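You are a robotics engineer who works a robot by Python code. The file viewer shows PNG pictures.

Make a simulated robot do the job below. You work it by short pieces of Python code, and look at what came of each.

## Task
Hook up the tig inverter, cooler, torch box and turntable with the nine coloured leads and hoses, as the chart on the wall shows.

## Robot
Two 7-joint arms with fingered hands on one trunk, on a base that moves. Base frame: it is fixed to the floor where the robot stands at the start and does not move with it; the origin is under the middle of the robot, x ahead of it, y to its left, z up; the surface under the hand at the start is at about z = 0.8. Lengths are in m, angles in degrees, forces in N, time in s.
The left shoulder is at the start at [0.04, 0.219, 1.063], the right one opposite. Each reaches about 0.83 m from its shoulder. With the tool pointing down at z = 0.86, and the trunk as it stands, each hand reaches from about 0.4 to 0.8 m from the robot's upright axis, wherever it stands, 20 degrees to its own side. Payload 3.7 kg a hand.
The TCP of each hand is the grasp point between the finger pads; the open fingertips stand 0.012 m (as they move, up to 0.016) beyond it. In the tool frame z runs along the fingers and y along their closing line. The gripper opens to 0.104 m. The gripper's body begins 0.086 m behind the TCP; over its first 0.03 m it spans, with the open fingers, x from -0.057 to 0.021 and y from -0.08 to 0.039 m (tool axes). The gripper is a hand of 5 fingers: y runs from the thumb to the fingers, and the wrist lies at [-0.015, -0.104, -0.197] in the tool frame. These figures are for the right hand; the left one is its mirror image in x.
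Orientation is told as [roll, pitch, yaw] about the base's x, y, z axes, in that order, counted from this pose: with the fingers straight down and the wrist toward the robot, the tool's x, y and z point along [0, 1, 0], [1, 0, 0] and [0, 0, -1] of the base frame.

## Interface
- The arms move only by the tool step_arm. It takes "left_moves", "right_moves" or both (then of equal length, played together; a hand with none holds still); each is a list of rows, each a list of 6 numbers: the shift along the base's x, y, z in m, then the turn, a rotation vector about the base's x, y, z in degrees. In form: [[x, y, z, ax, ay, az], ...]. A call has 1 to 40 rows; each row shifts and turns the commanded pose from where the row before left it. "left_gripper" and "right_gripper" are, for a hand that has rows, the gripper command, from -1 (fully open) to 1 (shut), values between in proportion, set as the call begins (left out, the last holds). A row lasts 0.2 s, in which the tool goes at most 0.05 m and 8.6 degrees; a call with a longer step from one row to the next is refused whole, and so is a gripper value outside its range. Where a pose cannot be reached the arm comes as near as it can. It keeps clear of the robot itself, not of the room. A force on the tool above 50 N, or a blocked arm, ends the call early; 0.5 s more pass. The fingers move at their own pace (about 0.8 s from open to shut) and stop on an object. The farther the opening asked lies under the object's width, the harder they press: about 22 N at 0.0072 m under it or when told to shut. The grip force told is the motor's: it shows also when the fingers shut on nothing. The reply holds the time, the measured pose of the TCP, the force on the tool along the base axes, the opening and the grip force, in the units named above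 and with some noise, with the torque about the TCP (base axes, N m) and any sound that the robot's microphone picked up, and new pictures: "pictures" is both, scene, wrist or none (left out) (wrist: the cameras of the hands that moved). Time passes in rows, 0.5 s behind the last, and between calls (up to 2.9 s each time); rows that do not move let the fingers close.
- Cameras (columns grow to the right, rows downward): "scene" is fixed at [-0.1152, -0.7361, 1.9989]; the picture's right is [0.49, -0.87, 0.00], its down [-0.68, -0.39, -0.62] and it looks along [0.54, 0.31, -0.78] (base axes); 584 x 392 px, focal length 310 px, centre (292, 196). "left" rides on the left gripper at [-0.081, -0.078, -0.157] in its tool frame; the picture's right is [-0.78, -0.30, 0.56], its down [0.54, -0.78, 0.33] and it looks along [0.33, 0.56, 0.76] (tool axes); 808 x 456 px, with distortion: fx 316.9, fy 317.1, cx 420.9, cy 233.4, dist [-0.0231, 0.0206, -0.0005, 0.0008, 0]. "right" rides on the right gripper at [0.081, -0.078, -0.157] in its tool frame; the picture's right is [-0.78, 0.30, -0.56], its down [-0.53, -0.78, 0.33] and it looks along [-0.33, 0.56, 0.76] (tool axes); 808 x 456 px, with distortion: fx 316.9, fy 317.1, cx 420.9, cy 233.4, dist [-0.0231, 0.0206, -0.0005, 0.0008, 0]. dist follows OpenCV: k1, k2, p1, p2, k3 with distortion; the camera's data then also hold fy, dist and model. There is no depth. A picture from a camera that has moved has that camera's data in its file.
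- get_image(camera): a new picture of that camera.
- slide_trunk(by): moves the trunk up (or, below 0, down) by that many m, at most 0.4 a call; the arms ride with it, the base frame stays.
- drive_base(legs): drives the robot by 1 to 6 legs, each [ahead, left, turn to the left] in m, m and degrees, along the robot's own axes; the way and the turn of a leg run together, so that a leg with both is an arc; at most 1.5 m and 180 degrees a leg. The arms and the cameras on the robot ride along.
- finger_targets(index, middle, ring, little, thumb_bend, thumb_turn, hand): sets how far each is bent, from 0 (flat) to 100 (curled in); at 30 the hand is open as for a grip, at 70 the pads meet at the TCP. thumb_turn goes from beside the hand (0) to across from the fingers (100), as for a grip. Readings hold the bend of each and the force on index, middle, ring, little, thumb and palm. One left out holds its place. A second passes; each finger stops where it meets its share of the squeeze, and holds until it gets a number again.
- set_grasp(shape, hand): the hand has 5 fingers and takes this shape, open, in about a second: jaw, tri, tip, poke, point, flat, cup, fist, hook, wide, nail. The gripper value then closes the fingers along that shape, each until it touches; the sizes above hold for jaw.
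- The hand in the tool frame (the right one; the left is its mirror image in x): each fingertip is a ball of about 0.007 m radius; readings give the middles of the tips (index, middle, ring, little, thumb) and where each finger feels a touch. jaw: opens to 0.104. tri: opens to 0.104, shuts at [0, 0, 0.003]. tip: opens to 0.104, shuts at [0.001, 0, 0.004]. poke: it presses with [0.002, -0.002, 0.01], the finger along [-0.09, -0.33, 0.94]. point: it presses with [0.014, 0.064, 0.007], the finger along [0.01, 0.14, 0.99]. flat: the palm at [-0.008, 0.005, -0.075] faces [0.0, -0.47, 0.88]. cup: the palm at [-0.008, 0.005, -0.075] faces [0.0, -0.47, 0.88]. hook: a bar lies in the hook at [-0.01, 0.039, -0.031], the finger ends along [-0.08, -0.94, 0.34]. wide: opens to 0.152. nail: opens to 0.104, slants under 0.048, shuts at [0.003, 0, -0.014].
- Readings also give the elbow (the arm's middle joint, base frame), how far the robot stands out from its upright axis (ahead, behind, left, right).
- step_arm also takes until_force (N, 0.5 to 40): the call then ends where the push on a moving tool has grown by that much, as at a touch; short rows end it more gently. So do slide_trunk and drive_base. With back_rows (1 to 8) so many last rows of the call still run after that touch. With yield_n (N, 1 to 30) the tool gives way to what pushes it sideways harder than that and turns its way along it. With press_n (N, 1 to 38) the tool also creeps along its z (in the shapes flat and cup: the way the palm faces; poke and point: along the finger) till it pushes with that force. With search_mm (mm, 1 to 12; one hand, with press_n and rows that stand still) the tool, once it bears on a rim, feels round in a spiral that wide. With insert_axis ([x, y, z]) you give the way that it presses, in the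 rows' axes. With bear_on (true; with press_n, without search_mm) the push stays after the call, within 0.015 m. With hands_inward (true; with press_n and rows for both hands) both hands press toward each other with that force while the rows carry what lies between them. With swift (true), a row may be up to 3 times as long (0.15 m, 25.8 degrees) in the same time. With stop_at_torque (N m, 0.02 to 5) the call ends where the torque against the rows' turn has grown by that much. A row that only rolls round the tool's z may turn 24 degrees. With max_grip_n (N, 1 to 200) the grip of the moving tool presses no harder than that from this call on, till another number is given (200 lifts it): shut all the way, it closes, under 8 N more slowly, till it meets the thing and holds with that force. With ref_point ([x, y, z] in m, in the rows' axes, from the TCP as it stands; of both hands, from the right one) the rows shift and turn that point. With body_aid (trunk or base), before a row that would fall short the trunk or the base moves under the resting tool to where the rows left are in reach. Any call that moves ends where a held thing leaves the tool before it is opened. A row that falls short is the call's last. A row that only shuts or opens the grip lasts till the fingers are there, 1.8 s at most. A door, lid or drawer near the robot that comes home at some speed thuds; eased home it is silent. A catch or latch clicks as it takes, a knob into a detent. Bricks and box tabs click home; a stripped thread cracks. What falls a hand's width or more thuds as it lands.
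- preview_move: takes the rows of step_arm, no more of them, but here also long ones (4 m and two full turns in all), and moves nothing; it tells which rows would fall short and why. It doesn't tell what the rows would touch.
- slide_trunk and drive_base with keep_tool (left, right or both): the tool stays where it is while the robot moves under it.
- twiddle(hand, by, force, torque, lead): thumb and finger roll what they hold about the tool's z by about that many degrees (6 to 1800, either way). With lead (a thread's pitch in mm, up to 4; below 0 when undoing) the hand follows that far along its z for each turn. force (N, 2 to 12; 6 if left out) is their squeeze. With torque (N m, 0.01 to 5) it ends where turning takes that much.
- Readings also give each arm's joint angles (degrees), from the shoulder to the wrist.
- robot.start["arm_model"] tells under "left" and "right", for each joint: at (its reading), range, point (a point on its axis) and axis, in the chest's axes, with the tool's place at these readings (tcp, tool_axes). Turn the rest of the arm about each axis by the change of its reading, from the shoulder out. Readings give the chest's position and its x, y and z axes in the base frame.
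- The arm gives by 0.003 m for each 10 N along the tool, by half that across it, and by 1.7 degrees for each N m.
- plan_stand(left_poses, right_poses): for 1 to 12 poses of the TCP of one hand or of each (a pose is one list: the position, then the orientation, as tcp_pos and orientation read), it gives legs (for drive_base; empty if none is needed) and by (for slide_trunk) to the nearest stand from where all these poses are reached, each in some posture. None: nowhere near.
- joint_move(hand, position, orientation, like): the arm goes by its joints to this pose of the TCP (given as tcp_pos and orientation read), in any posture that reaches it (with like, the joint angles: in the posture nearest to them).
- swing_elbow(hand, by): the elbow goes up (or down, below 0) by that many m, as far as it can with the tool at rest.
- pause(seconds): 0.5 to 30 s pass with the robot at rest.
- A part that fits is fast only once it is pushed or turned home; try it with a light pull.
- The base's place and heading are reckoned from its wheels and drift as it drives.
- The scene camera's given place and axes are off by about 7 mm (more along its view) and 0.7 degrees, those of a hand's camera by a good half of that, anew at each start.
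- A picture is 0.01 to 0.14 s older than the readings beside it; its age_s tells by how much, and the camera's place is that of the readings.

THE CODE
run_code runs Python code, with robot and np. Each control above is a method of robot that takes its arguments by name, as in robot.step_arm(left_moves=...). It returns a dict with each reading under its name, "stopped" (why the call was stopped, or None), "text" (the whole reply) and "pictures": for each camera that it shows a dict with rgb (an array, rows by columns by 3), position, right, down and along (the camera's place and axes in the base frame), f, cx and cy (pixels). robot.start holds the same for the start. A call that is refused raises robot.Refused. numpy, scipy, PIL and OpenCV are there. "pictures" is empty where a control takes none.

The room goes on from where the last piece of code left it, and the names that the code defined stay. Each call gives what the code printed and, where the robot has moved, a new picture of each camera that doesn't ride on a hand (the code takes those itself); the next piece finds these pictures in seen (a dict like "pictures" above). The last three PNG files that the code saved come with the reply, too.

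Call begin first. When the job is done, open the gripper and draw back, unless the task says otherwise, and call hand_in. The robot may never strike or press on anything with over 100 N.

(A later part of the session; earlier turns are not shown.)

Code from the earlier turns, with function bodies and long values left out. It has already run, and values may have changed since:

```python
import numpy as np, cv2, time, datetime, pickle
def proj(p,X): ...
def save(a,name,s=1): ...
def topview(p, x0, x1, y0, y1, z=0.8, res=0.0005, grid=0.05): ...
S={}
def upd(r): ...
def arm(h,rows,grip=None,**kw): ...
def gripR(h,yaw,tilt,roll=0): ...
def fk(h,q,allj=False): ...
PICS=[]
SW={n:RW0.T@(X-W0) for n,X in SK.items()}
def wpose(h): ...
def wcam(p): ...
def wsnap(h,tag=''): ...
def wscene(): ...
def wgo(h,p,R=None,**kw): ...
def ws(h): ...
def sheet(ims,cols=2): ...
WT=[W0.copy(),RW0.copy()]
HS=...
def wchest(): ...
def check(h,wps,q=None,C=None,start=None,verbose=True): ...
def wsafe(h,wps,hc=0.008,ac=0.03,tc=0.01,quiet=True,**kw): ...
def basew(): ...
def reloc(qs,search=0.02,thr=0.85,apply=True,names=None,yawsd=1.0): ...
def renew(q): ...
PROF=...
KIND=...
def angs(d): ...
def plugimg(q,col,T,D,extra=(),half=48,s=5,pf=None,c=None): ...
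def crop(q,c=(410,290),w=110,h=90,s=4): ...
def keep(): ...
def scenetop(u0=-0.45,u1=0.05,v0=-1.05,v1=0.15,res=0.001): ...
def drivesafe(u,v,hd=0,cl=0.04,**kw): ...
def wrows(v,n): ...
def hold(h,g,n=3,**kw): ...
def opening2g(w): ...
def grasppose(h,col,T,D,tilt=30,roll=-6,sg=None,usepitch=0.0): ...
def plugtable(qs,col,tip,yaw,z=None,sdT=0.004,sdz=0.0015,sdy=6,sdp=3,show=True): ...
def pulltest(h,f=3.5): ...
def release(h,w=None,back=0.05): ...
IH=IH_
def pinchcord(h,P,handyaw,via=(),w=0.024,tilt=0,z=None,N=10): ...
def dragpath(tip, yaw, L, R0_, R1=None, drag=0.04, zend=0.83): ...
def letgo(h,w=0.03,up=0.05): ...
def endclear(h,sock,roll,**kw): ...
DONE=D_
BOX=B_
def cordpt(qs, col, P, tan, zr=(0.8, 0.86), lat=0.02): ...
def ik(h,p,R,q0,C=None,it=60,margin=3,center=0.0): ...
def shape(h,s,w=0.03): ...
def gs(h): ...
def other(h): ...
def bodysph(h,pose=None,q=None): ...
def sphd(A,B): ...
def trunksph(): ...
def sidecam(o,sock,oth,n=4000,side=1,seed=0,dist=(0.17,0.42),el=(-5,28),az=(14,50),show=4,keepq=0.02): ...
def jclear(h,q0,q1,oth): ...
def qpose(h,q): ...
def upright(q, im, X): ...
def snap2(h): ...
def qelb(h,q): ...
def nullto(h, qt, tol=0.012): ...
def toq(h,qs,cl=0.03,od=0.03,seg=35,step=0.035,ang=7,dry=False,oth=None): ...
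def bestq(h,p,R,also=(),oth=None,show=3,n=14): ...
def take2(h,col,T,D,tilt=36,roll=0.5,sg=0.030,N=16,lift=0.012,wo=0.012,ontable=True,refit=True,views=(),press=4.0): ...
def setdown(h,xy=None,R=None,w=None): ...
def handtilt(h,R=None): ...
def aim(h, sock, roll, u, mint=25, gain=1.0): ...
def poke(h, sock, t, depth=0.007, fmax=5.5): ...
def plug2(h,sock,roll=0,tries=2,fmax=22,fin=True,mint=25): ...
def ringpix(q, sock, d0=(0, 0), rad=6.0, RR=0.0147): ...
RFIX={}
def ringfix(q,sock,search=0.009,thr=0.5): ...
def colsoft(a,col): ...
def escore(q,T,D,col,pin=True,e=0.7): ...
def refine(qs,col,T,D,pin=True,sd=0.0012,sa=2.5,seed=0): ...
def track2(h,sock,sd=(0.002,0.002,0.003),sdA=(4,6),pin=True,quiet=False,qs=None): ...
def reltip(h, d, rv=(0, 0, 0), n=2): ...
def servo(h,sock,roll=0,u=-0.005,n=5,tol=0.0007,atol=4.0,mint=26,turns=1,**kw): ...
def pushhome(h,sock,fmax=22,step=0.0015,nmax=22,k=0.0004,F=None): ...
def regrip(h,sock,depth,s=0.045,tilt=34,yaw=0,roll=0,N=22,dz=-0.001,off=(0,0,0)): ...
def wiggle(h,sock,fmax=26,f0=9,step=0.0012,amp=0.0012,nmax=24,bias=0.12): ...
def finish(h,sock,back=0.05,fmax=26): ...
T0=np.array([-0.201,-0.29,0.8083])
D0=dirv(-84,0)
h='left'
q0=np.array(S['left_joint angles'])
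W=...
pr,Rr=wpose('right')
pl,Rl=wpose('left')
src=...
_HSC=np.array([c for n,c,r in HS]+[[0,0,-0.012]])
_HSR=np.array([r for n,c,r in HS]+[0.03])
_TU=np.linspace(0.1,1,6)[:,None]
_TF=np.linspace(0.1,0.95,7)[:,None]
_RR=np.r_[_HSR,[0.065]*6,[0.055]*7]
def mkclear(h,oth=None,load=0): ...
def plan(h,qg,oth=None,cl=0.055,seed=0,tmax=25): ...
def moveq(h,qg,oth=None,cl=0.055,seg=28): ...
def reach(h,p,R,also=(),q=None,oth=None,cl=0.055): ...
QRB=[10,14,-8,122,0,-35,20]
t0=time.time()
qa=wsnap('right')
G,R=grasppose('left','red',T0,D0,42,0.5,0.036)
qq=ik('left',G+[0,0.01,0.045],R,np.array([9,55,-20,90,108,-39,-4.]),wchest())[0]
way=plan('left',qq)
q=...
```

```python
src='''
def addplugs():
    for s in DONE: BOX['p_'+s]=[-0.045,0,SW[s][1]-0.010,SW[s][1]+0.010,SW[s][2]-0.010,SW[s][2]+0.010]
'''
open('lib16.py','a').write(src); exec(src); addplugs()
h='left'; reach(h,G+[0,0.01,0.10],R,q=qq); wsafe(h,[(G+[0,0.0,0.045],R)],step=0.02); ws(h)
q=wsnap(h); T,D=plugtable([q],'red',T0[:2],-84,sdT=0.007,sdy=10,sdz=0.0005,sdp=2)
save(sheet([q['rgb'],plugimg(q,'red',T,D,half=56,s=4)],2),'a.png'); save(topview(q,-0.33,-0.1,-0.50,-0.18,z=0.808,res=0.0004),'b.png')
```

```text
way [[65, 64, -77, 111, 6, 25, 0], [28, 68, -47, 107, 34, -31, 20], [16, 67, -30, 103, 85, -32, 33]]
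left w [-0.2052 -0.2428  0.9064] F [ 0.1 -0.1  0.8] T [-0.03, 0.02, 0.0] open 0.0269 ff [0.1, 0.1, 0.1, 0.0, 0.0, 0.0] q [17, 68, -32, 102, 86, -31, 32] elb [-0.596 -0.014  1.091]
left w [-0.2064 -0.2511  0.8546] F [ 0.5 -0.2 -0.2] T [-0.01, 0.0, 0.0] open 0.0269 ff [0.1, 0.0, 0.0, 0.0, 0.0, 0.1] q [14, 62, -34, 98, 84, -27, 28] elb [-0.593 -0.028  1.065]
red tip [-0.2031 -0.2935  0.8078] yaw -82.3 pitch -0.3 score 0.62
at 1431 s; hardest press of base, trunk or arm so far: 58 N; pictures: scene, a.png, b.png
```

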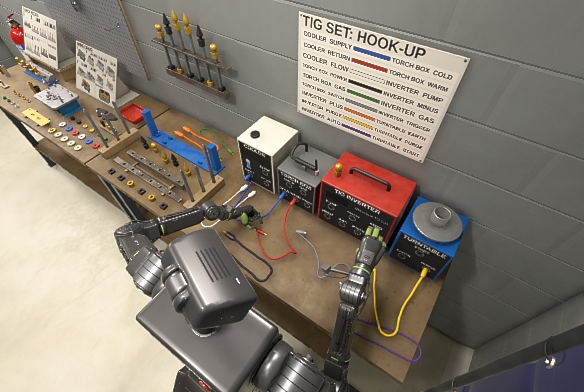

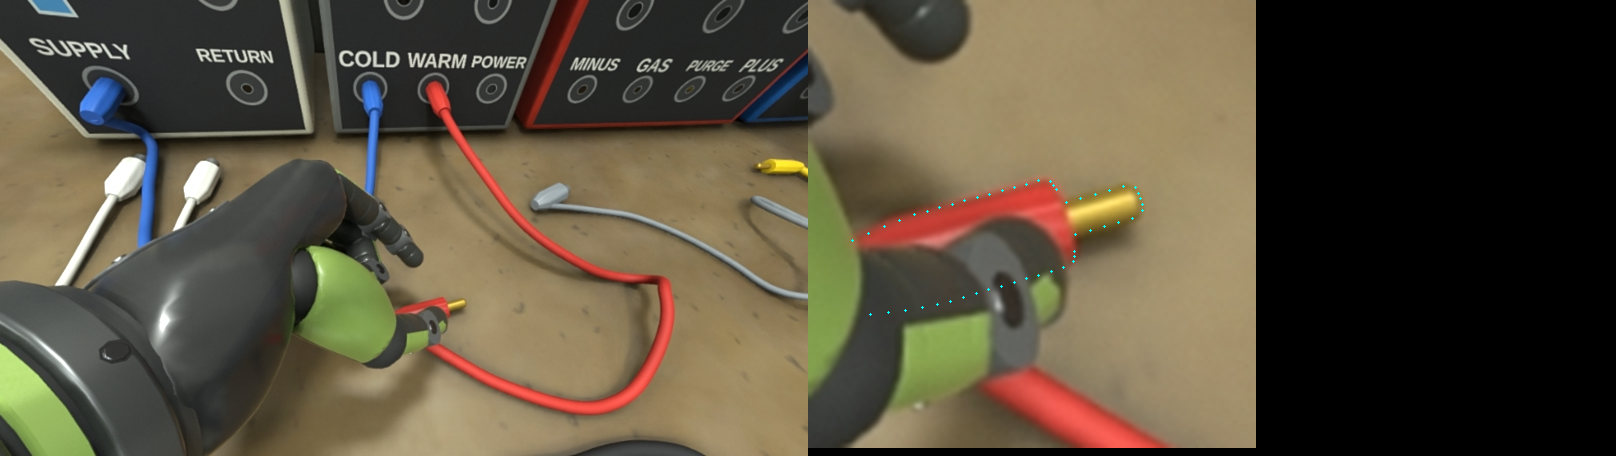

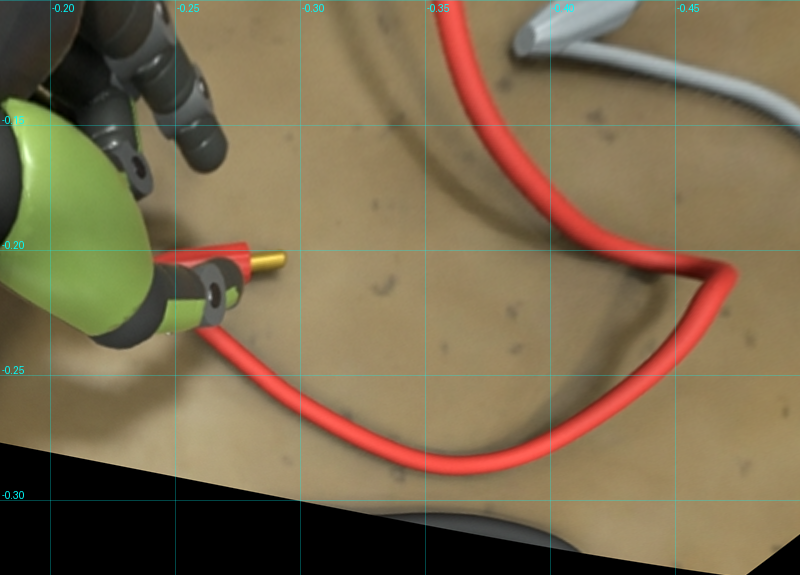

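```python
h='left'
ok,ims=take2(h,'red',T,D,tilt=28,sg=0.024,N=22,refit=False,lift=0.012,wo=0.009); print(ok); save(sheet(ims,3),'a.png')
if ok:
    w=[(np.array([-0.20,-0.25,0.855]),gripR(h,-70,28)),(np.array([-0.17,-0.19,0.87]),gripR(h,-30,30)),(np.array([-0.11,-0.12,0.87]),gripR(h,0,32)),(np.array([-0.05,-0.105,0.87]),gripR(h,0,36)),(np.array([-0.048,-0.145,0.86]),gripR(h,0,36))]
    wsafe(h,w,step=0.012,ang=5,quiet=False); gs(h); ws(h)
    q=wsnap(h); save(q['rgb'],'b.png',1.5); save(scenetop(),'c.png',1.2)
```

```text
centring 0.5 mm, s 24.1, fit 0.80
STOPPED: stopped in row 8 (left hand): the force on the tool changed by as much as was asked; the commanded pose now lies on the row's line, as far along as the tool got
touch True tips low [0.8019 0.8428 0.8028]
STOPPED: stopped in row 2 (left hand): the held thing left the tool; the commanded pose is now the measured one
   pressed 4.3 N [2.6, 0.0, 0.0, 0.0, 1.5, 0.0] [0.8025 0.8032]
  open 0.0088 motor 22.0 ff [22.6, 0.0, 0.0, 0.0, 24.0, 0.0] tips [[-0.8, 11.6, 3.7], [0.8, -12.7, 2.4]] touch [(0, [-0.4, -4.6, 0.0]), (4, [-0.8, 3.6, 0.2])]
   gap 24.4 mm F [-0.16, 0.67, 3.87]
  open 0.0094 motor 9.9 ff [10.2, 0.1, 0.0, 0.0, 10.2, 0.0] tips [[-0.8, 11.6, 3.7], [1.5, -13.8, 3.0]] touch [(0, [0.2, -4.5, 0.2]), (4, [0.3, 3.9, 0.4])]
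inhand [-0.0192 -0.0017  0.0166] tilt 28.3 skew -0.9 moved mm [1.3 2.5 0.4] score 0.54 gaps [13.2 54.  12.7] s [22.6 60.9 24.5] | world tip [-0.2038 -0.2929  0.8164] yaw -83.3 pitch -0.0
True
check left hand (0.045, 'curl', 'table') arm (0.127, 'upper', 'table') tip (0.023, 'tcp', 'table') ikerr 0.000 margin 27 q2max 56 [36, 23, -25, 72, -13, -78, 118]
  open 0.0096 motor 10.1 ff [10.2, 0.1, 0.0, 0.0, 10.2, 0.0] tips [[-0.8, 11.6, 3.7], [0.2, -14.3, 2.6]] touch [(0, [-0.5, -5.2, 0.3]), (4, [-0.3, 5.1, 0.6])]
left w [-0.0481 -0.1442  0.8603] F [ 0.  -0.7 -0.1] T [0.0, -0.01, 0.02] open 0.0096 ff [10.2, 0.1, 0.0, 0.0, 10.2, 0.0] q [35, 23, -24, 73, -13, -78, 118] elb [-0.463 -0.189  0.983]
at 1451 s; hardest press of base, trunk or arm so far: 58 N; pictures: scene, a.png, b.png, c.png
```

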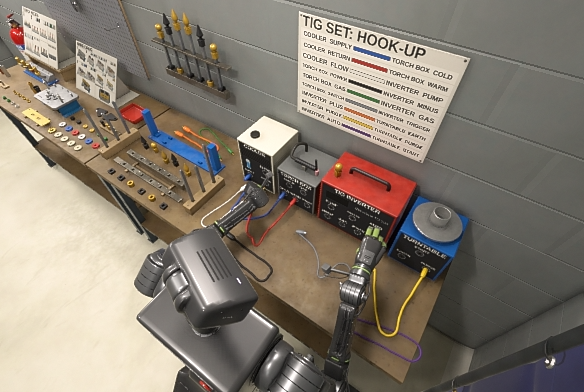

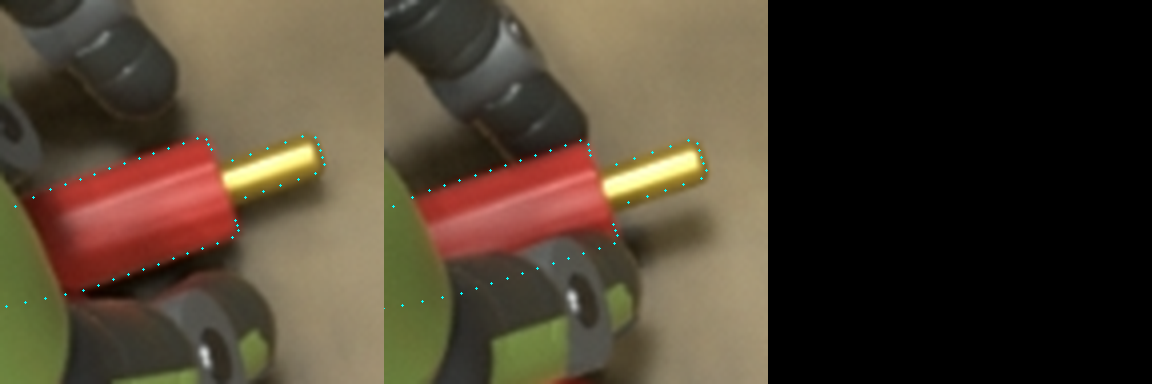

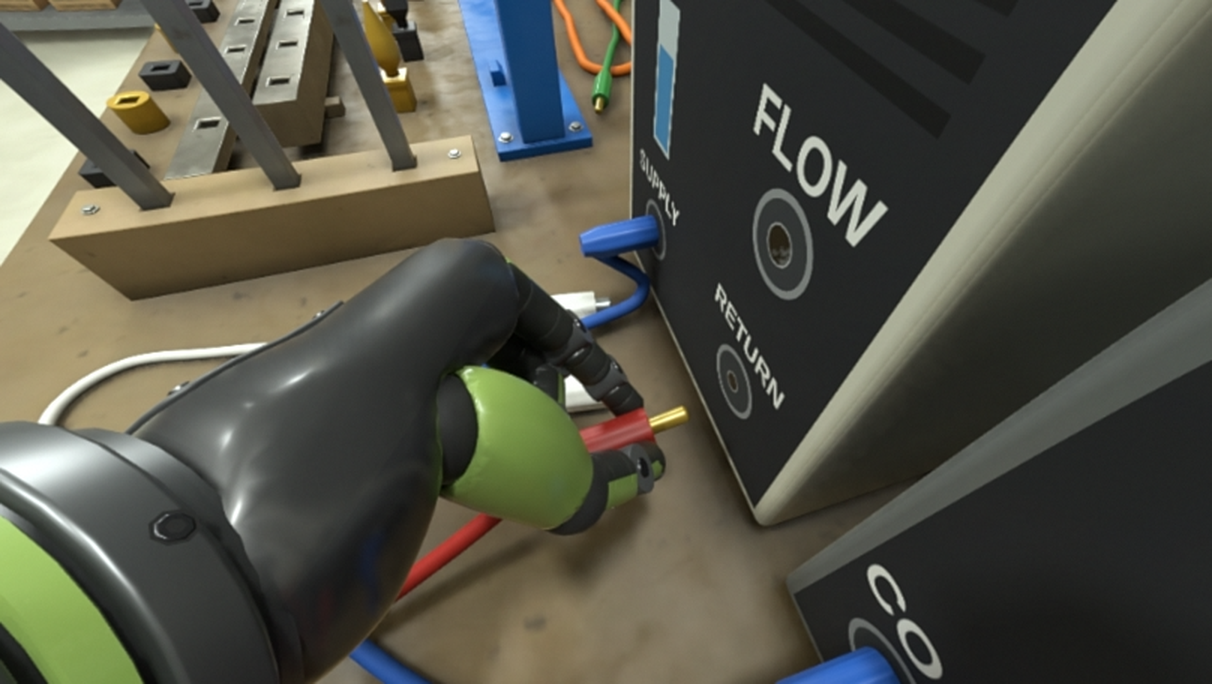

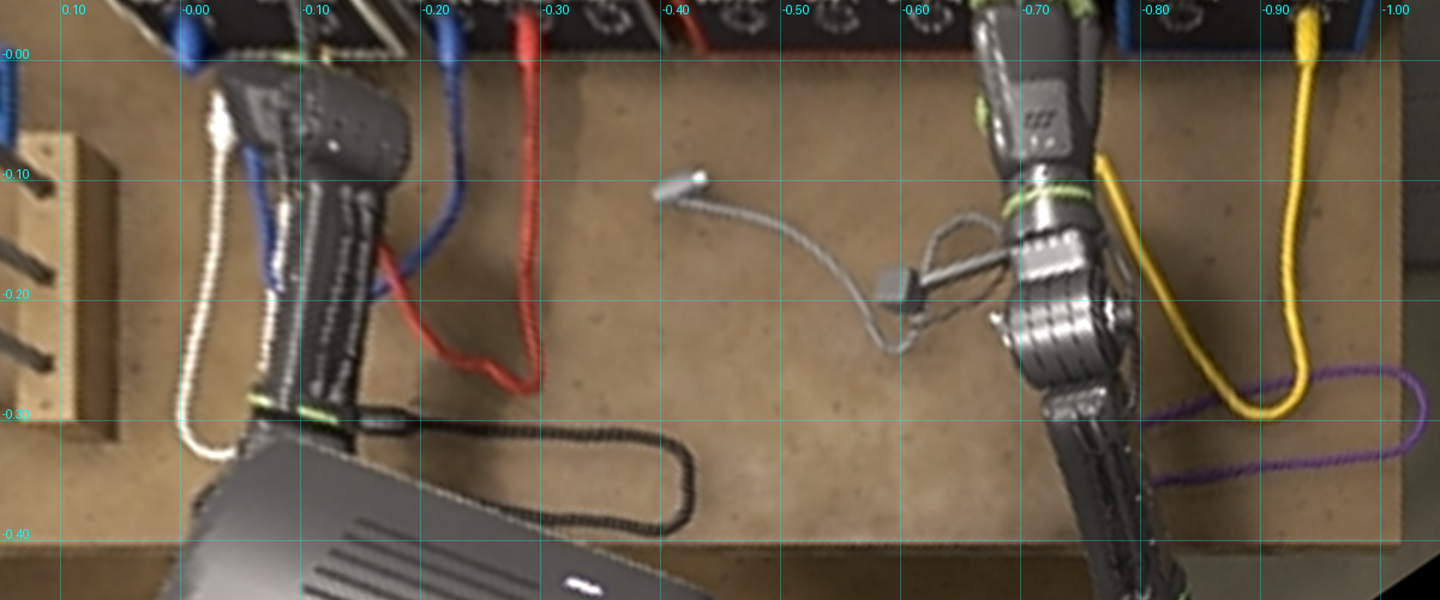

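```python
src='''
def sideview(h,sock,roll=0,tilt=36,side=None,n=7000,extra=(),**kw):
    o=other(h); side=side or (1 if o=='left' else -1); q=S[h+'_joint angles']; oth=bodysph(h)+list(extra)
    for du,tl in((-0.05,tilt+5),(-0.012,tilt),(-0.02,tilt-10)): oth+=bodysph(h,(SW[sock]+[du,0,0.003],gripR(h,0,tl,roll)),q)
    cs=sidecam(o,sock,oth,n=n,side=side,show=3,**kw)
    if not cs: raise RuntimeError('no side view')
    for c in cs[:4]:
        try: plan(o,c[3],tmax=10); break
        except RuntimeError as e: print(e)
    reach(o,c[1],c[2],q=c[3]); RFIX.clear()
'''
open('lib16.py','a').write(src); exec(src)
sideview('left','RETURN',az=(14,36))
t=track2('left','RETURN',sd=(0.003,0.003,0.004),sdA=(6,12)); save(t['im'],'a.png'); save(t['qs'][1]['rgb'],'b.png'); gs('left')
```

```text
side -35.4 d 0.31 el 24 az 19 [122. 174.] cl 0.031 0.146 tcp [-0.18 -0.27  0.87] [49, -13, -51, 46, 63, -60, 113]
   side -35.8 d 0.36 el 15 az 21 [142. 292.] cl 0.049 0.155 tcp [-0.2  -0.3   0.88] [60, 2, -83, 66, -89, 41, -21]
   side -37.1 d 0.36 el 12 az 15 [315. 344.] cl 0.036 0.133 tcp [-0.11 -0.3   0.87] [64, -7, -85, 44, -81, 36, -10]
no way found (ends 0.075 0.031)
   way [[21, 21, -33, 102, -16, 15, 25], [51, 21, -65, 73, -80, 38, 7], [60, 2, -83, 66, -89, 41, -21]]
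right w [-0.202  -0.2952  0.8848] F [-0.8 -1.4  0.1] T [0.01, 0.0, -0.01] open 0.0286 ff [0.1, 0.1, 0.1, 0.0, 0.0, 0.0] q [58, 2, -80, 67, -93, 42, -20] elb [-0.377 -0.736  1.046]
  off mm [-24.2  -7.2   0.7] yaw 0.3 pitch 10.5 fit 0.49 0.36 moved 2.8 rings 1.00 1.00 (0.6 1.2 mm) tilt 26/36
  open 0.0103 motor 9.7 ff [9.8, 0.0, 0.0, 0.1, 9.6, 0.0] tips [[-0.5, 11.5, 4.5], [-0.5, -13.2, 2.9]] touch [(0, [-0.3, -2.9, -0.6]), (4, [-0.1, 5.4, -0.1])]
at 1462 s; hardest press of base, trunk or arm so far: 58 N; pictures: scene, a.png, b.png
```

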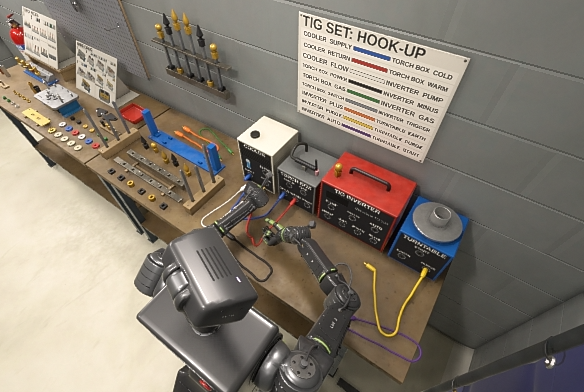

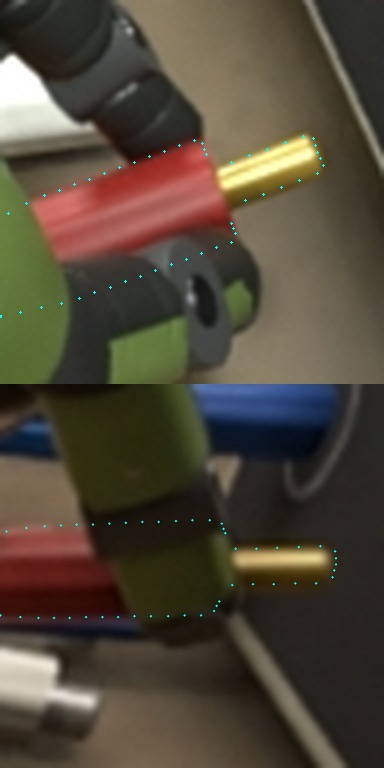

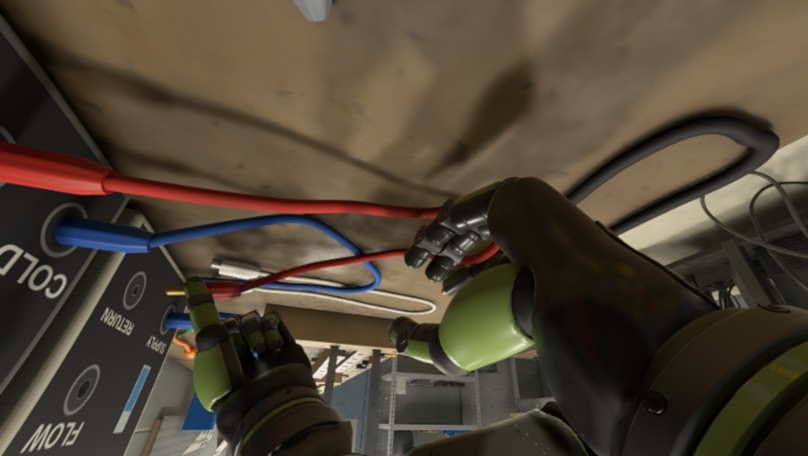

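```python
src='''
SREG=dict(hose=0.045,gas=0.044,power=0.052,signal=0.036)
def unload(h,f=1.5):
    for k in range(12):
        F=np.array(S[h+'_mean force'])@WT[1]
        if F[0]>-f: break
        arm(h,wrows([-0.002 if F[0]<-6 else -0.001,0,0],1)+[[0]*6]*2)
def pinchs(h):
    tp=np.array(S[h+'_fingertips']); return float((IH[h]['T']-(tp[0]+tp[4])/2)@IH[h]['D'])
def seat(h,sock,roll=0,ims=None,first=15):
    col=IH[h]['col']; pf=PROF[KIND[col]]; ims=[] if ims is None else ims; sg=1 if h=='left' else -1
    ok=wiggle(h,sock,fmax=first if pinchs(h)>pf[0]+0.014 else 7)
    for rep in range(2):
        if ok: break
        unload(h); t=track2(h,sock,pin=False,sd=(0.004,0.0015,0.002)); ims.append(t['im']); dep=t['e'][0]
        if dep<min(0.0065,pf[0]*0.45): print('   too shallow to let go'); return False
        hold(h,opening2g(2*pf[2]+0.008),3); t=track2(h,sock,pin=False,sd=(0.002,0.001,0.002)); dep=t['e'][0]; q=t['qs'][0]
        if dep<0.004 or t['s']<0.3: ims.append(t['im']); print('   it came out'); return False
        s=SREG[KIND[col]]; off=wcam(PICS[q['id']])['position']-q['position']+(t['T']-t['D']*s)-(SW[sock]+[dep-s,0,0])
        regrip(h,sock,dep,s=s,tilt=max(handtilt(h),33),yaw=2*sg,roll=roll,off=off); ok=wiggle(h,sock,fmax=26)
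    if not ok: print('NO SNAP'); return False
    if not pulltest(h): print('PULL FAILED'); return False
    DONE[sock]=col; release(h); addplugs(); keep(); print('DONE',len(DONE),sock)
    qa,qb=snap2(h); X=SW[sock]+[-0.025,0,0]; ims.append(np.vstack([crop(qa,proj(qa,X),64,64,3),upright(qb,crop(qb,proj(qb,X),48,48,4),X)])); return True
def plug2(h,sock,roll=0,tries=2,fin=True,mint=28,**kw):
    ims=[]; ok=False
    try:
        for k in range(tries):
            t=servo(h,sock,roll,mint=mint,**kw); ims.append(t['im'])
            if abs(angs(t['D'])[1])>15: print('   pitched too far'); break
            ok,t=poke(h,sock,t); ims.append(t['im'])
            if ok: break
        if ok and fin: ok=seat(h,sock,roll,ims)
    finally:
        if ims: save(sheet(ims[-5:],min(5,len(ims))),'a.png')
    return ok
'''
open('lib16.py','a').write(src); exec(src)
h='left'; print(endclear(h,'RETURN',0,pitch=5),sphd(bodysph('left'),bodysph('right')))
ok=plug2(h,'RETURN',0,mint=30); print(ok)
```

```text
(0.011, 'thumb', 'cooler') 0.045007169975129185
  off mm [-24.2  -7.2   0.6] yaw 0.3 pitch 10.4 fit 0.50 0.37 moved 0.1 rings 1.00 1.00 (0.6 1.2 mm) tilt 26/36
  off mm [-7.3 -0.2 -0.9] yaw 0.4 pitch 4.3 fit 0.57 0.42 moved 1.4 rings 1.00 1.00 (0.9 1.2 mm) tilt 26/30
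  off mm [-5.5 -1.1  0.3] yaw -1.3 pitch 5.0 fit 0.54 0.41 moved 2.0 rings 1.00 0.93 (1.7 1.2 mm) tilt 25/30
  off mm [-4.8  0.2 -0. ] yaw -0.5 pitch 4.9 fit 0.55 0.41 moved 0.5 rings 1.00 0.93 (1.2 1.2 mm) tilt 25/30
  off mm [10.   1.1  0.7] yaw -0.1 pitch -0.8 fit 0.52 0.27 moved 2.4 rings 0.65 0.76 (2.1 1.1 mm) tilt 31/30
   poke [(-0.7, -0.0), (0.5, -0.3), (0.7, -1.2), (2.1, -1.3), (2.9, -2.1), (5.8, -3.1), (6.1, -3.7), (7.2, -4.6), (9.2, -4.4)] lever 2.0
push 9.8:[-6, 1, -1] lat mm [ 0.2 -0.2]
  off mm [ 9.3  2.7 -1.2] yaw 6.3 pitch -2.2 fit 0.55 0.27 moved 2.8 rings 0.71 0.67 (1.1 1.0 mm) tilt 33/30
  off mm [10.1  0.3  0.5] yaw 0.9 pitch 1.4 fit 0.74 0.35 moved 2.6 rings 0.74 0.61 (1.9 1.1 mm) tilt 29/30
  open 0.0081 motor 22.4 ff [21.6, 0.1, 0.0, 0.0, 20.6, 0.1] tips [[-2.2, 10.9, 4.1], [-0.3, -12.7, 2.0]] touch [(0, [0.7, -2.4, -0.1]), (4, [0.0, 5.3, 1.0])]
push 10.3:[-2, 1, 0] 11.1:[-4, 1, 0] 11.3:[-6, 1, 0] 13.4:[-7, 0, 0] 14.1:[-9, 0, 0] 14.1:[-9, 0, 0] 15.3:[-12, 0, 1] 18.2:[-9, 0, 0]heard: snap lat mm [0.5 0.7]
pull (u mm, N) [(16.7, -4.5), (15.9, -0.8), (15.6, 1.4), (15.6, 5.6)]
DONE 5 RETURN
True
at 1501 s; hardest press of base, trunk or arm so far: 58 N; pictures: scene, a.png
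```

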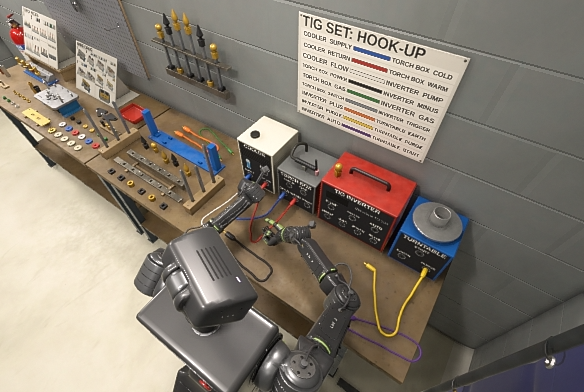

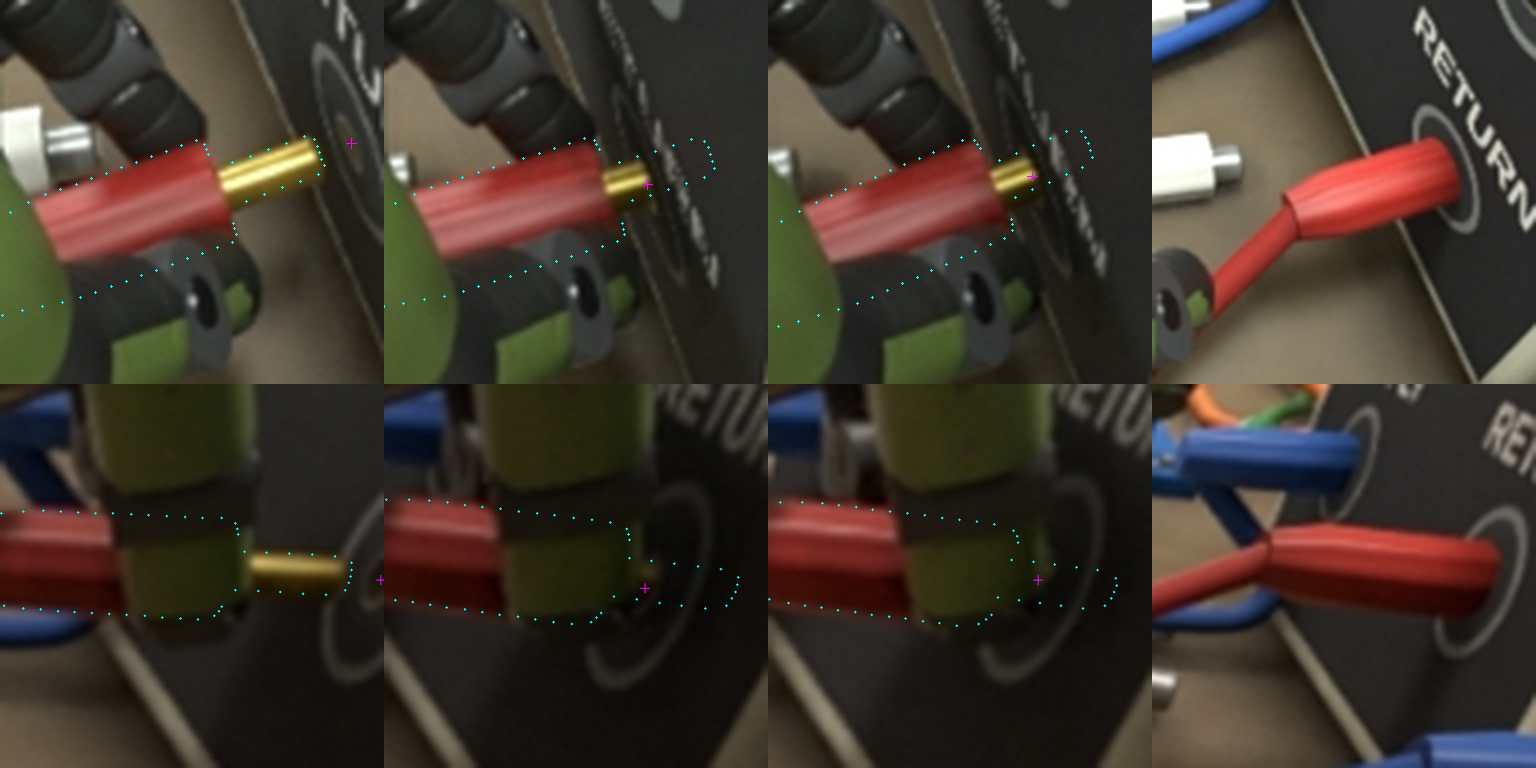

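```python
pr,Rr=wpose('right'); wsafe('right',[(pr+[0,-0.06,0.05],Rr)],step=0.02)
pl,Rl=wpose('left'); wsafe('left',[(pl+[-0.04,0,0.10],Rl)],step=0.025)
QLS=[20,38,-12,115,0,-15,20]; print(qpose('left',QLS)[0]); moveq('left',QLS)
G=np.array([-0.225,-0.70,0.90]); reach('right',G,gripR('right',70,25),also=[(G-[0,0,0.08],gripR('right',70,25))])
qa=wsnap('right'); reloc([qa]); qa=renew(qa)
save(qa['rgb'],'a.png',1.5); save(topview(qa,-0.36,-0.03,-0.82,-0.36,z=0.808,res=0.0005),'b.png')
```

```text
[-0.0959 -0.2806  1.1561]
   way [[33, 33, -11, 107, -9, -73, 56], [20, 38, -12, 115, 0, -15, 20]]
left w [-0.0974 -0.2757  1.1547] F [ 0.4  0.7 -0.1] T [0.02, -0.02, -0.02] open 0.0264 ff [0.0, 0.0, 0.1, 0.0, 0.1, 0.1] q [20, 40, -12, 115, -4, -15, 26] elb [-0.55  -0.103  0.988]
   q [8, 23, -12, 124, 18, -82, 53] margin 20 arm 0.118 other 0.340 trunk 0.051
   way [[53, 19, -53, 86, -54, 32, 14], [44, 23, -33, 97, -18, 15, 34], [8, 23, -12, 124, 18, -82, 53]]
right w [-0.2245 -0.7035  0.9021] F [ 0.6 -0.2  0. ] T [0.01, 0.02, 0.01] open 0.0286 ff [0.0, 0.1, 0.0, 0.0, 0.0, 0.0] q [8, 23, -12, 124, 17, -82, 53] elb [-0.588 -0.865  0.926]
reloc n=8 rms 0.05 px  du -0.2 dv -0.2 mm yaw 0.17 dz 0.0 ['AUTO', 'EARTH', 'IGAS', 'IPURGE', 'MINUS', 'PLUS', 'POWER', 'START']
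at 1526 s; hardest press of base, trunk or arm so far: 58 N; pictures: scene, a.png, b.png
```

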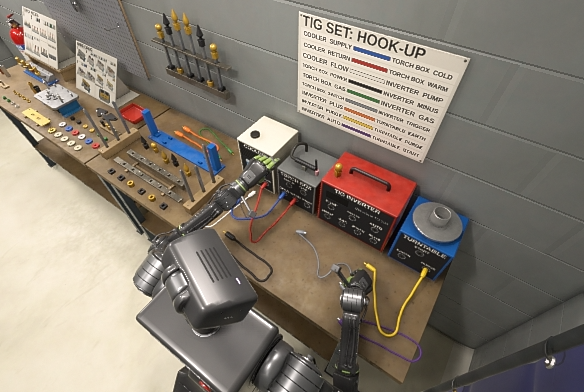

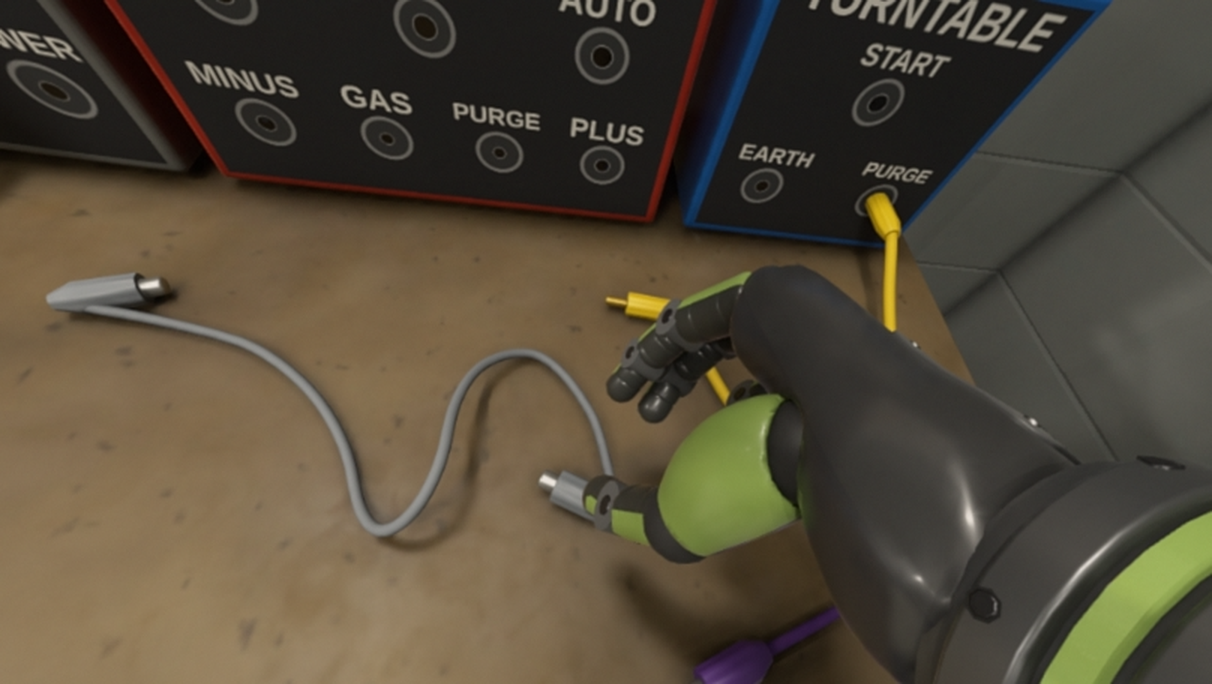

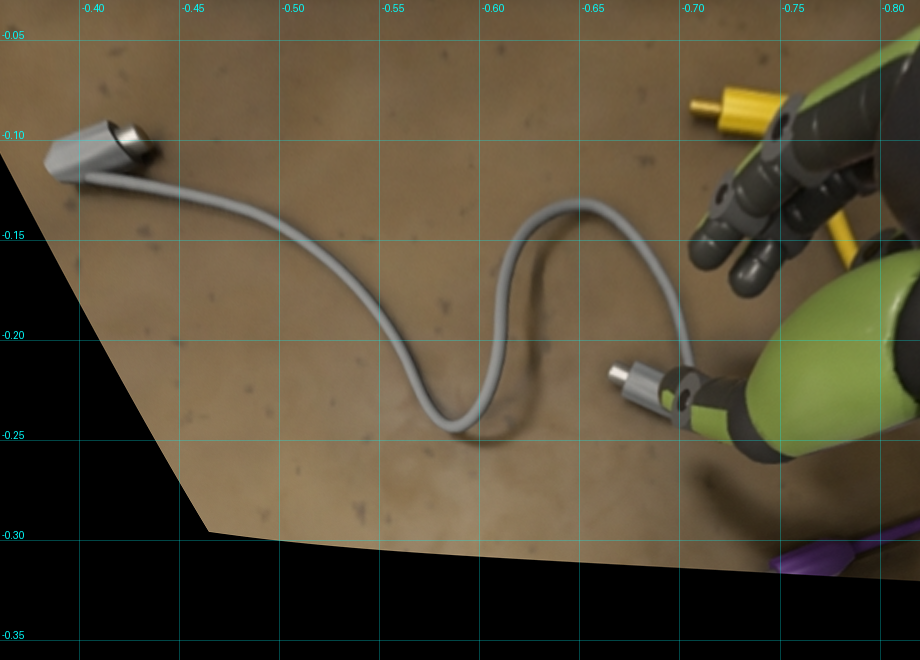

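```python
h='right'; shape(h,'tri',0.026)
wsafe(h,[(np.array([-0.23,-0.66,0.90]),gripR(h,110,10)),(np.array([-0.20,-0.64,0.885]),gripR(h,150,0))],step=0.03,ang=6,quiet=False); qb=wsnap(h)
for P,tn in (([-0.245,-0.592],-80),([-0.235,-0.605],-35),([-0.21,-0.615],-8),([-0.17,-0.617],-10)): cordpt([qa,qb],'grey',P,tn,zr=(0.80,0.86),lat=0.02)
save(sheet([topview(qq,-0.30,-0.08,-0.74,-0.50,z=0.82,res=0.0004) for qq in(qa,qb)],2),'a.png')
```

```text
check right hand (0.114, 'curl', 'table') arm (0.085, 'upper', 'screen') tip (0.074, 'tcp', 'table') ikerr 0.000 margin 20 q2max 31 [35, 31, -34, 99, 60, -76, -23]
grey cord [-0.245  -0.592   0.8228] sd z 0.0063 score 0.85
grey cord [-0.2366 -0.6073  0.8352] sd z 0.0117 score 0.75
grey cord [-0.2097 -0.6126  0.8288] sd z 0.0105 score 0.70
grey cord [-0.1692 -0.6123  0.8127] sd z 0.0111 score 0.50
at 1531 s; hardest press of base, trunk or arm so far: 58 N; pictures: scene, a.png
```

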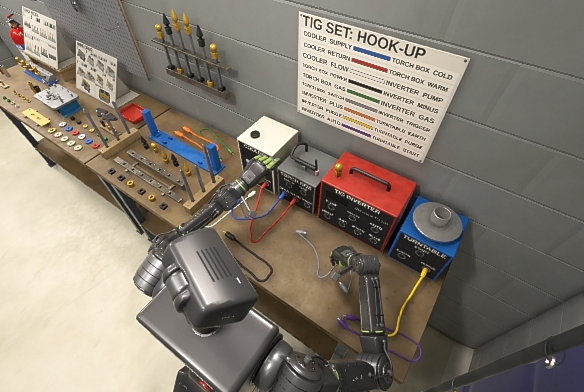

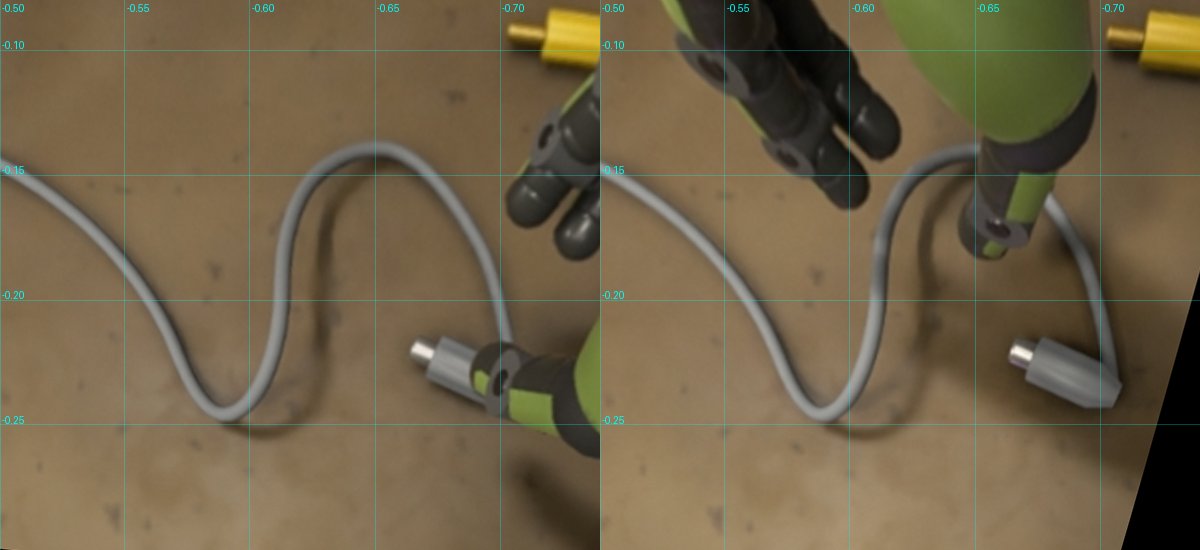

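```python
h='right'; p,R=wpose(h); wgo(h,p+[0,0,0.03],R)
drivesafe(-0.78,-0.38,0)
wsafe(h,[(np.array([-0.21,-0.63,0.89]),gripR(h,120,10))],step=0.03,ang=6,quiet=False); qc=wsnap(h); reloc([qc]); qc=renew(qc)
q1=pinchcord(h,[-0.228,-0.611],162,w=0.026,z=0.8145); gs(h)
p,R=wpose(h); wgo(h,p+[0,0,0.06],R,step=0.01); gs(h)
q2=wsnap(h); save(sheet([crop(q1,s=3),crop(q2,s=3)],2),'a.png')
```

```text
drive clearance (0.097, 'right tcp', 'table')
base [-0.783 -0.377  0.37 ]
check right hand (0.114, 'curl', 'table') arm (0.193, 'fore', 'table') tip (0.079, 'tcp', 'table') ikerr 0.000 margin 35 q2max 35 [39, 35, -22, 78, 62, -73, -16]
reloc n=6 rms 0.07 px  du 0.6 dv 2.3 mm yaw 0.28 dz -0.3 ['AUTO', 'IGAS', 'MINUS', 'POWER', 'PUMP', 'TRIGGER']
check right hand (0.083, 'curl', 'table') arm (0.182, 'fore', 'table') tip (0.042, 'tcp', 'table') ikerr 0.000 margin 34 q2max 34 [44, 32, -29, 66, 75, -80, -63]
right w [-0.2281 -0.6094  0.819 ] F [ 0.6  0.7 -0.5] T [-0.04, 0.01, 0.0] open 0.0001 ff [0.1, 0.0, 0.0, 0.1, 0.1, 0.0] q [42, 30, -29, 62, 74, -77, -67] elb [-0.539 -0.744  1.019]
  open 0.0001 motor 9.7 ff [0.1, 0.0, 0.0, 0.1, 0.1, 0.0] tips [[7.6, 3.8, 3.0], [-0.1, -3.9, 1.4]] touch [(4, [4.7, -12.1, 12.1])]
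  open 0.0001 motor 9.7 ff [0.0, 0.0, 0.0, 0.1, 0.0, 0.0] tips [[9.1, 3.7, 4.5], [1.4, -3.8, 1.7]] touch [(4, [3.2, -12.2, 11.8])]
at 1544 s; hardest press of base, trunk or arm so far: 58 N; pictures: scene, a.png
```

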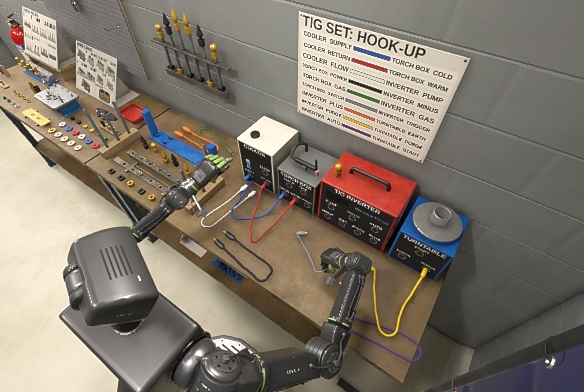

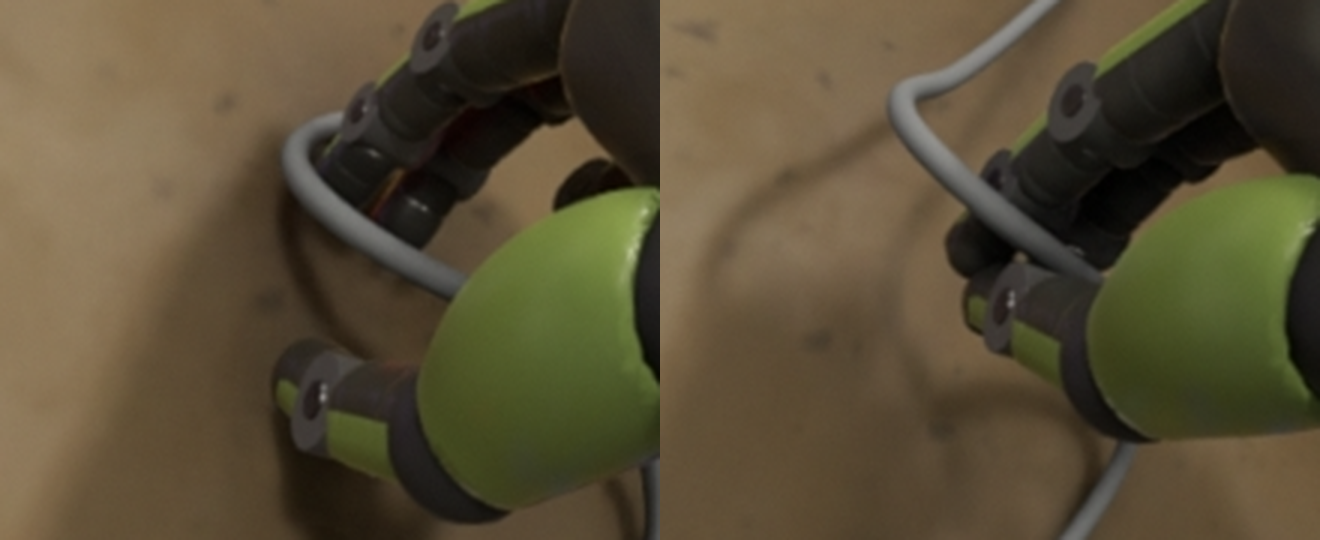

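```python
h='right'
w=[(np.array([-0.21,-0.59,0.98]),gripR(h,165,0,-10)),(np.array([-0.21,-0.57,1.13]),gripR(h,170,0,-30))]
wsafe(h,w,step=0.012,ang=4,quiet=False); upd(robot.pause(seconds=1.0)); ws(h)
q2=wsnap(h); save(q2['rgb'],'a.png',1.3); save(crop(wscene(),c=(320,255),w=100,h=75,s=5),'b.png')
```

```text
check right hand (0.126, 'curl', 'table') arm (0.201, 'fore', 'inv') tip (0.086, 'tcp', 'table') ikerr 0.000 margin 19 q2max 32 [63, 29, -14, 64, 97, -96, -56]
right w [-0.211  -0.5699  1.1275] F [-0.3  0.4 -0.8] T [0.01, -0.01, 0.02] open 0.0001 ff [0.1, 0.1, 0.1, 0.0, 0.1, 0.0] q [62, 29, -14, 65, 97, -96, -56] elb [-0.483 -0.744  1.099]
at 1551 s; hardest press of base, trunk or arm so far: 58 N; pictures: scene, a.png, b.png
```

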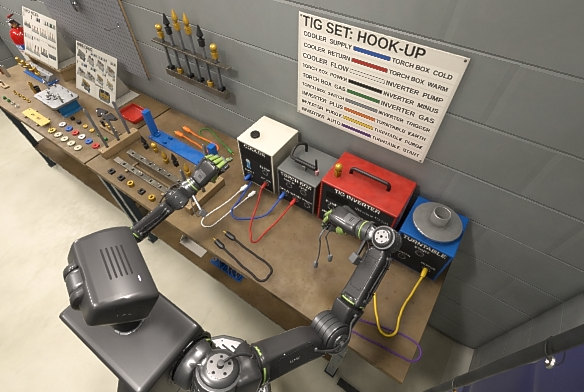

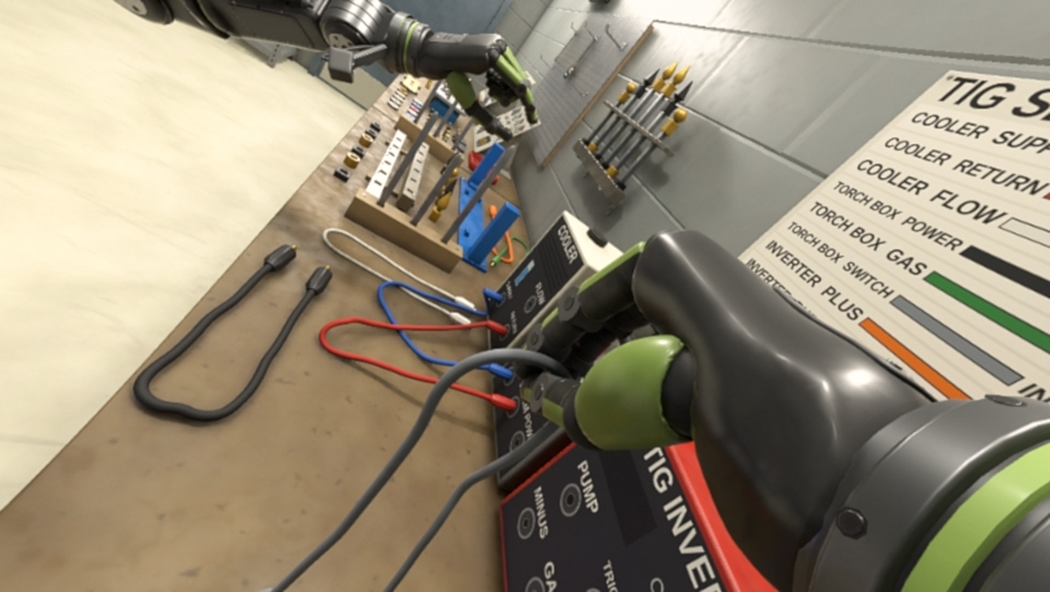

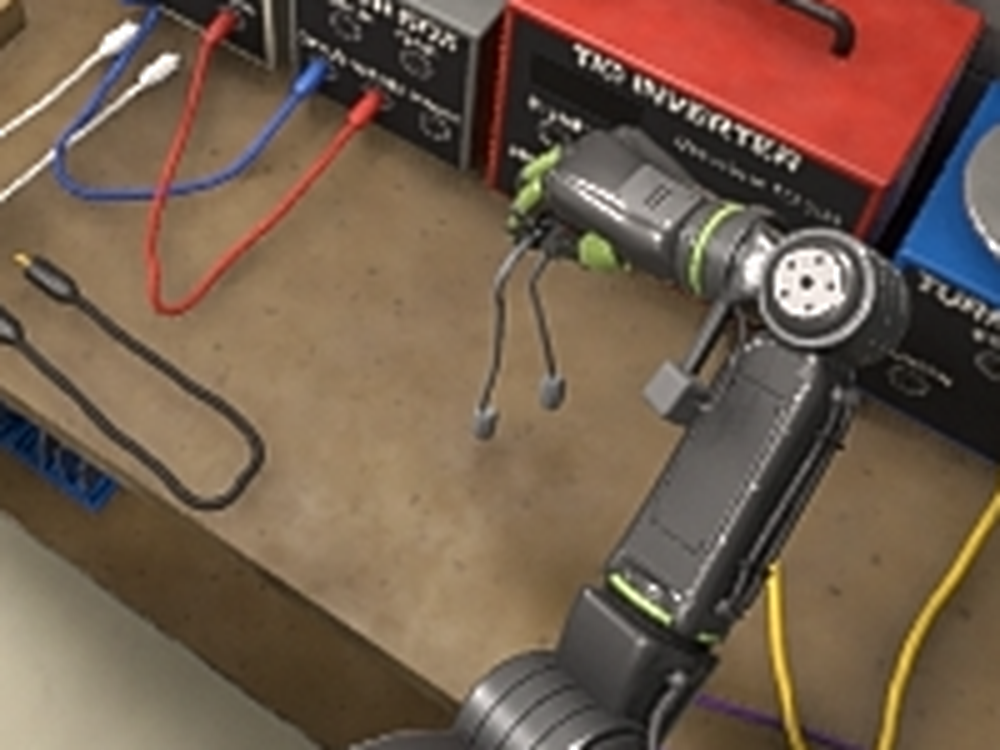

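```python
h='right'
w=dragpath([-0.338,-0.49],90,0.30,gripR(h,178,0,-28),gripR(h,178,0,0),drag=0.035,zend=0.832)
pre=[(w[0][0]+[0,0,0.02],w[0][1])]
c=check(h,pre+w); print([x[0].round(3).tolist() for x in w])
wsafe(h,pre,step=0.012,ang=4); upd(robot.pause(seconds=1.5))
wsafe(h,w,step=0.012,ang=4); ws(h)
letgo(h,0.03,0.06); q2=wsnap(h); save(q2['rgb'],'a.png',1.3); save(scenetop(),'b.png',1.3)
```

```text
check right hand (0.061, 'curl', 'table') arm (0.105, 'fore', 'screen') tip (0.021, 'tcp', 'table') ikerr 0.000 margin 9 q2max 48 [30, 47, -13, 62, 83, -97, -96]
[[-0.338, -0.455, 1.113], [-0.338, -0.556, 1.088], [-0.338, -0.635, 1.049], [-0.338, -0.692, 1.003], [-0.338, -0.736, 0.95], [-0.338, -0.768, 0.893], [-0.338, -0.789, 0.832]]
right w [-0.338  -0.7889  0.8321] F [ 0.  -0.5  0.8] T [0.02, -0.01, 0.02] open 0.0001 ff [0.0, 0.1, 0.0, 0.1, 0.1, 0.0] q [32, 50, -20, 62, 89, -94, -96] elb [-0.612 -0.833  1.048]
at 1574 s; hardest press of base, trunk or arm so far: 58 N; pictures: scene, a.png, b.png
```

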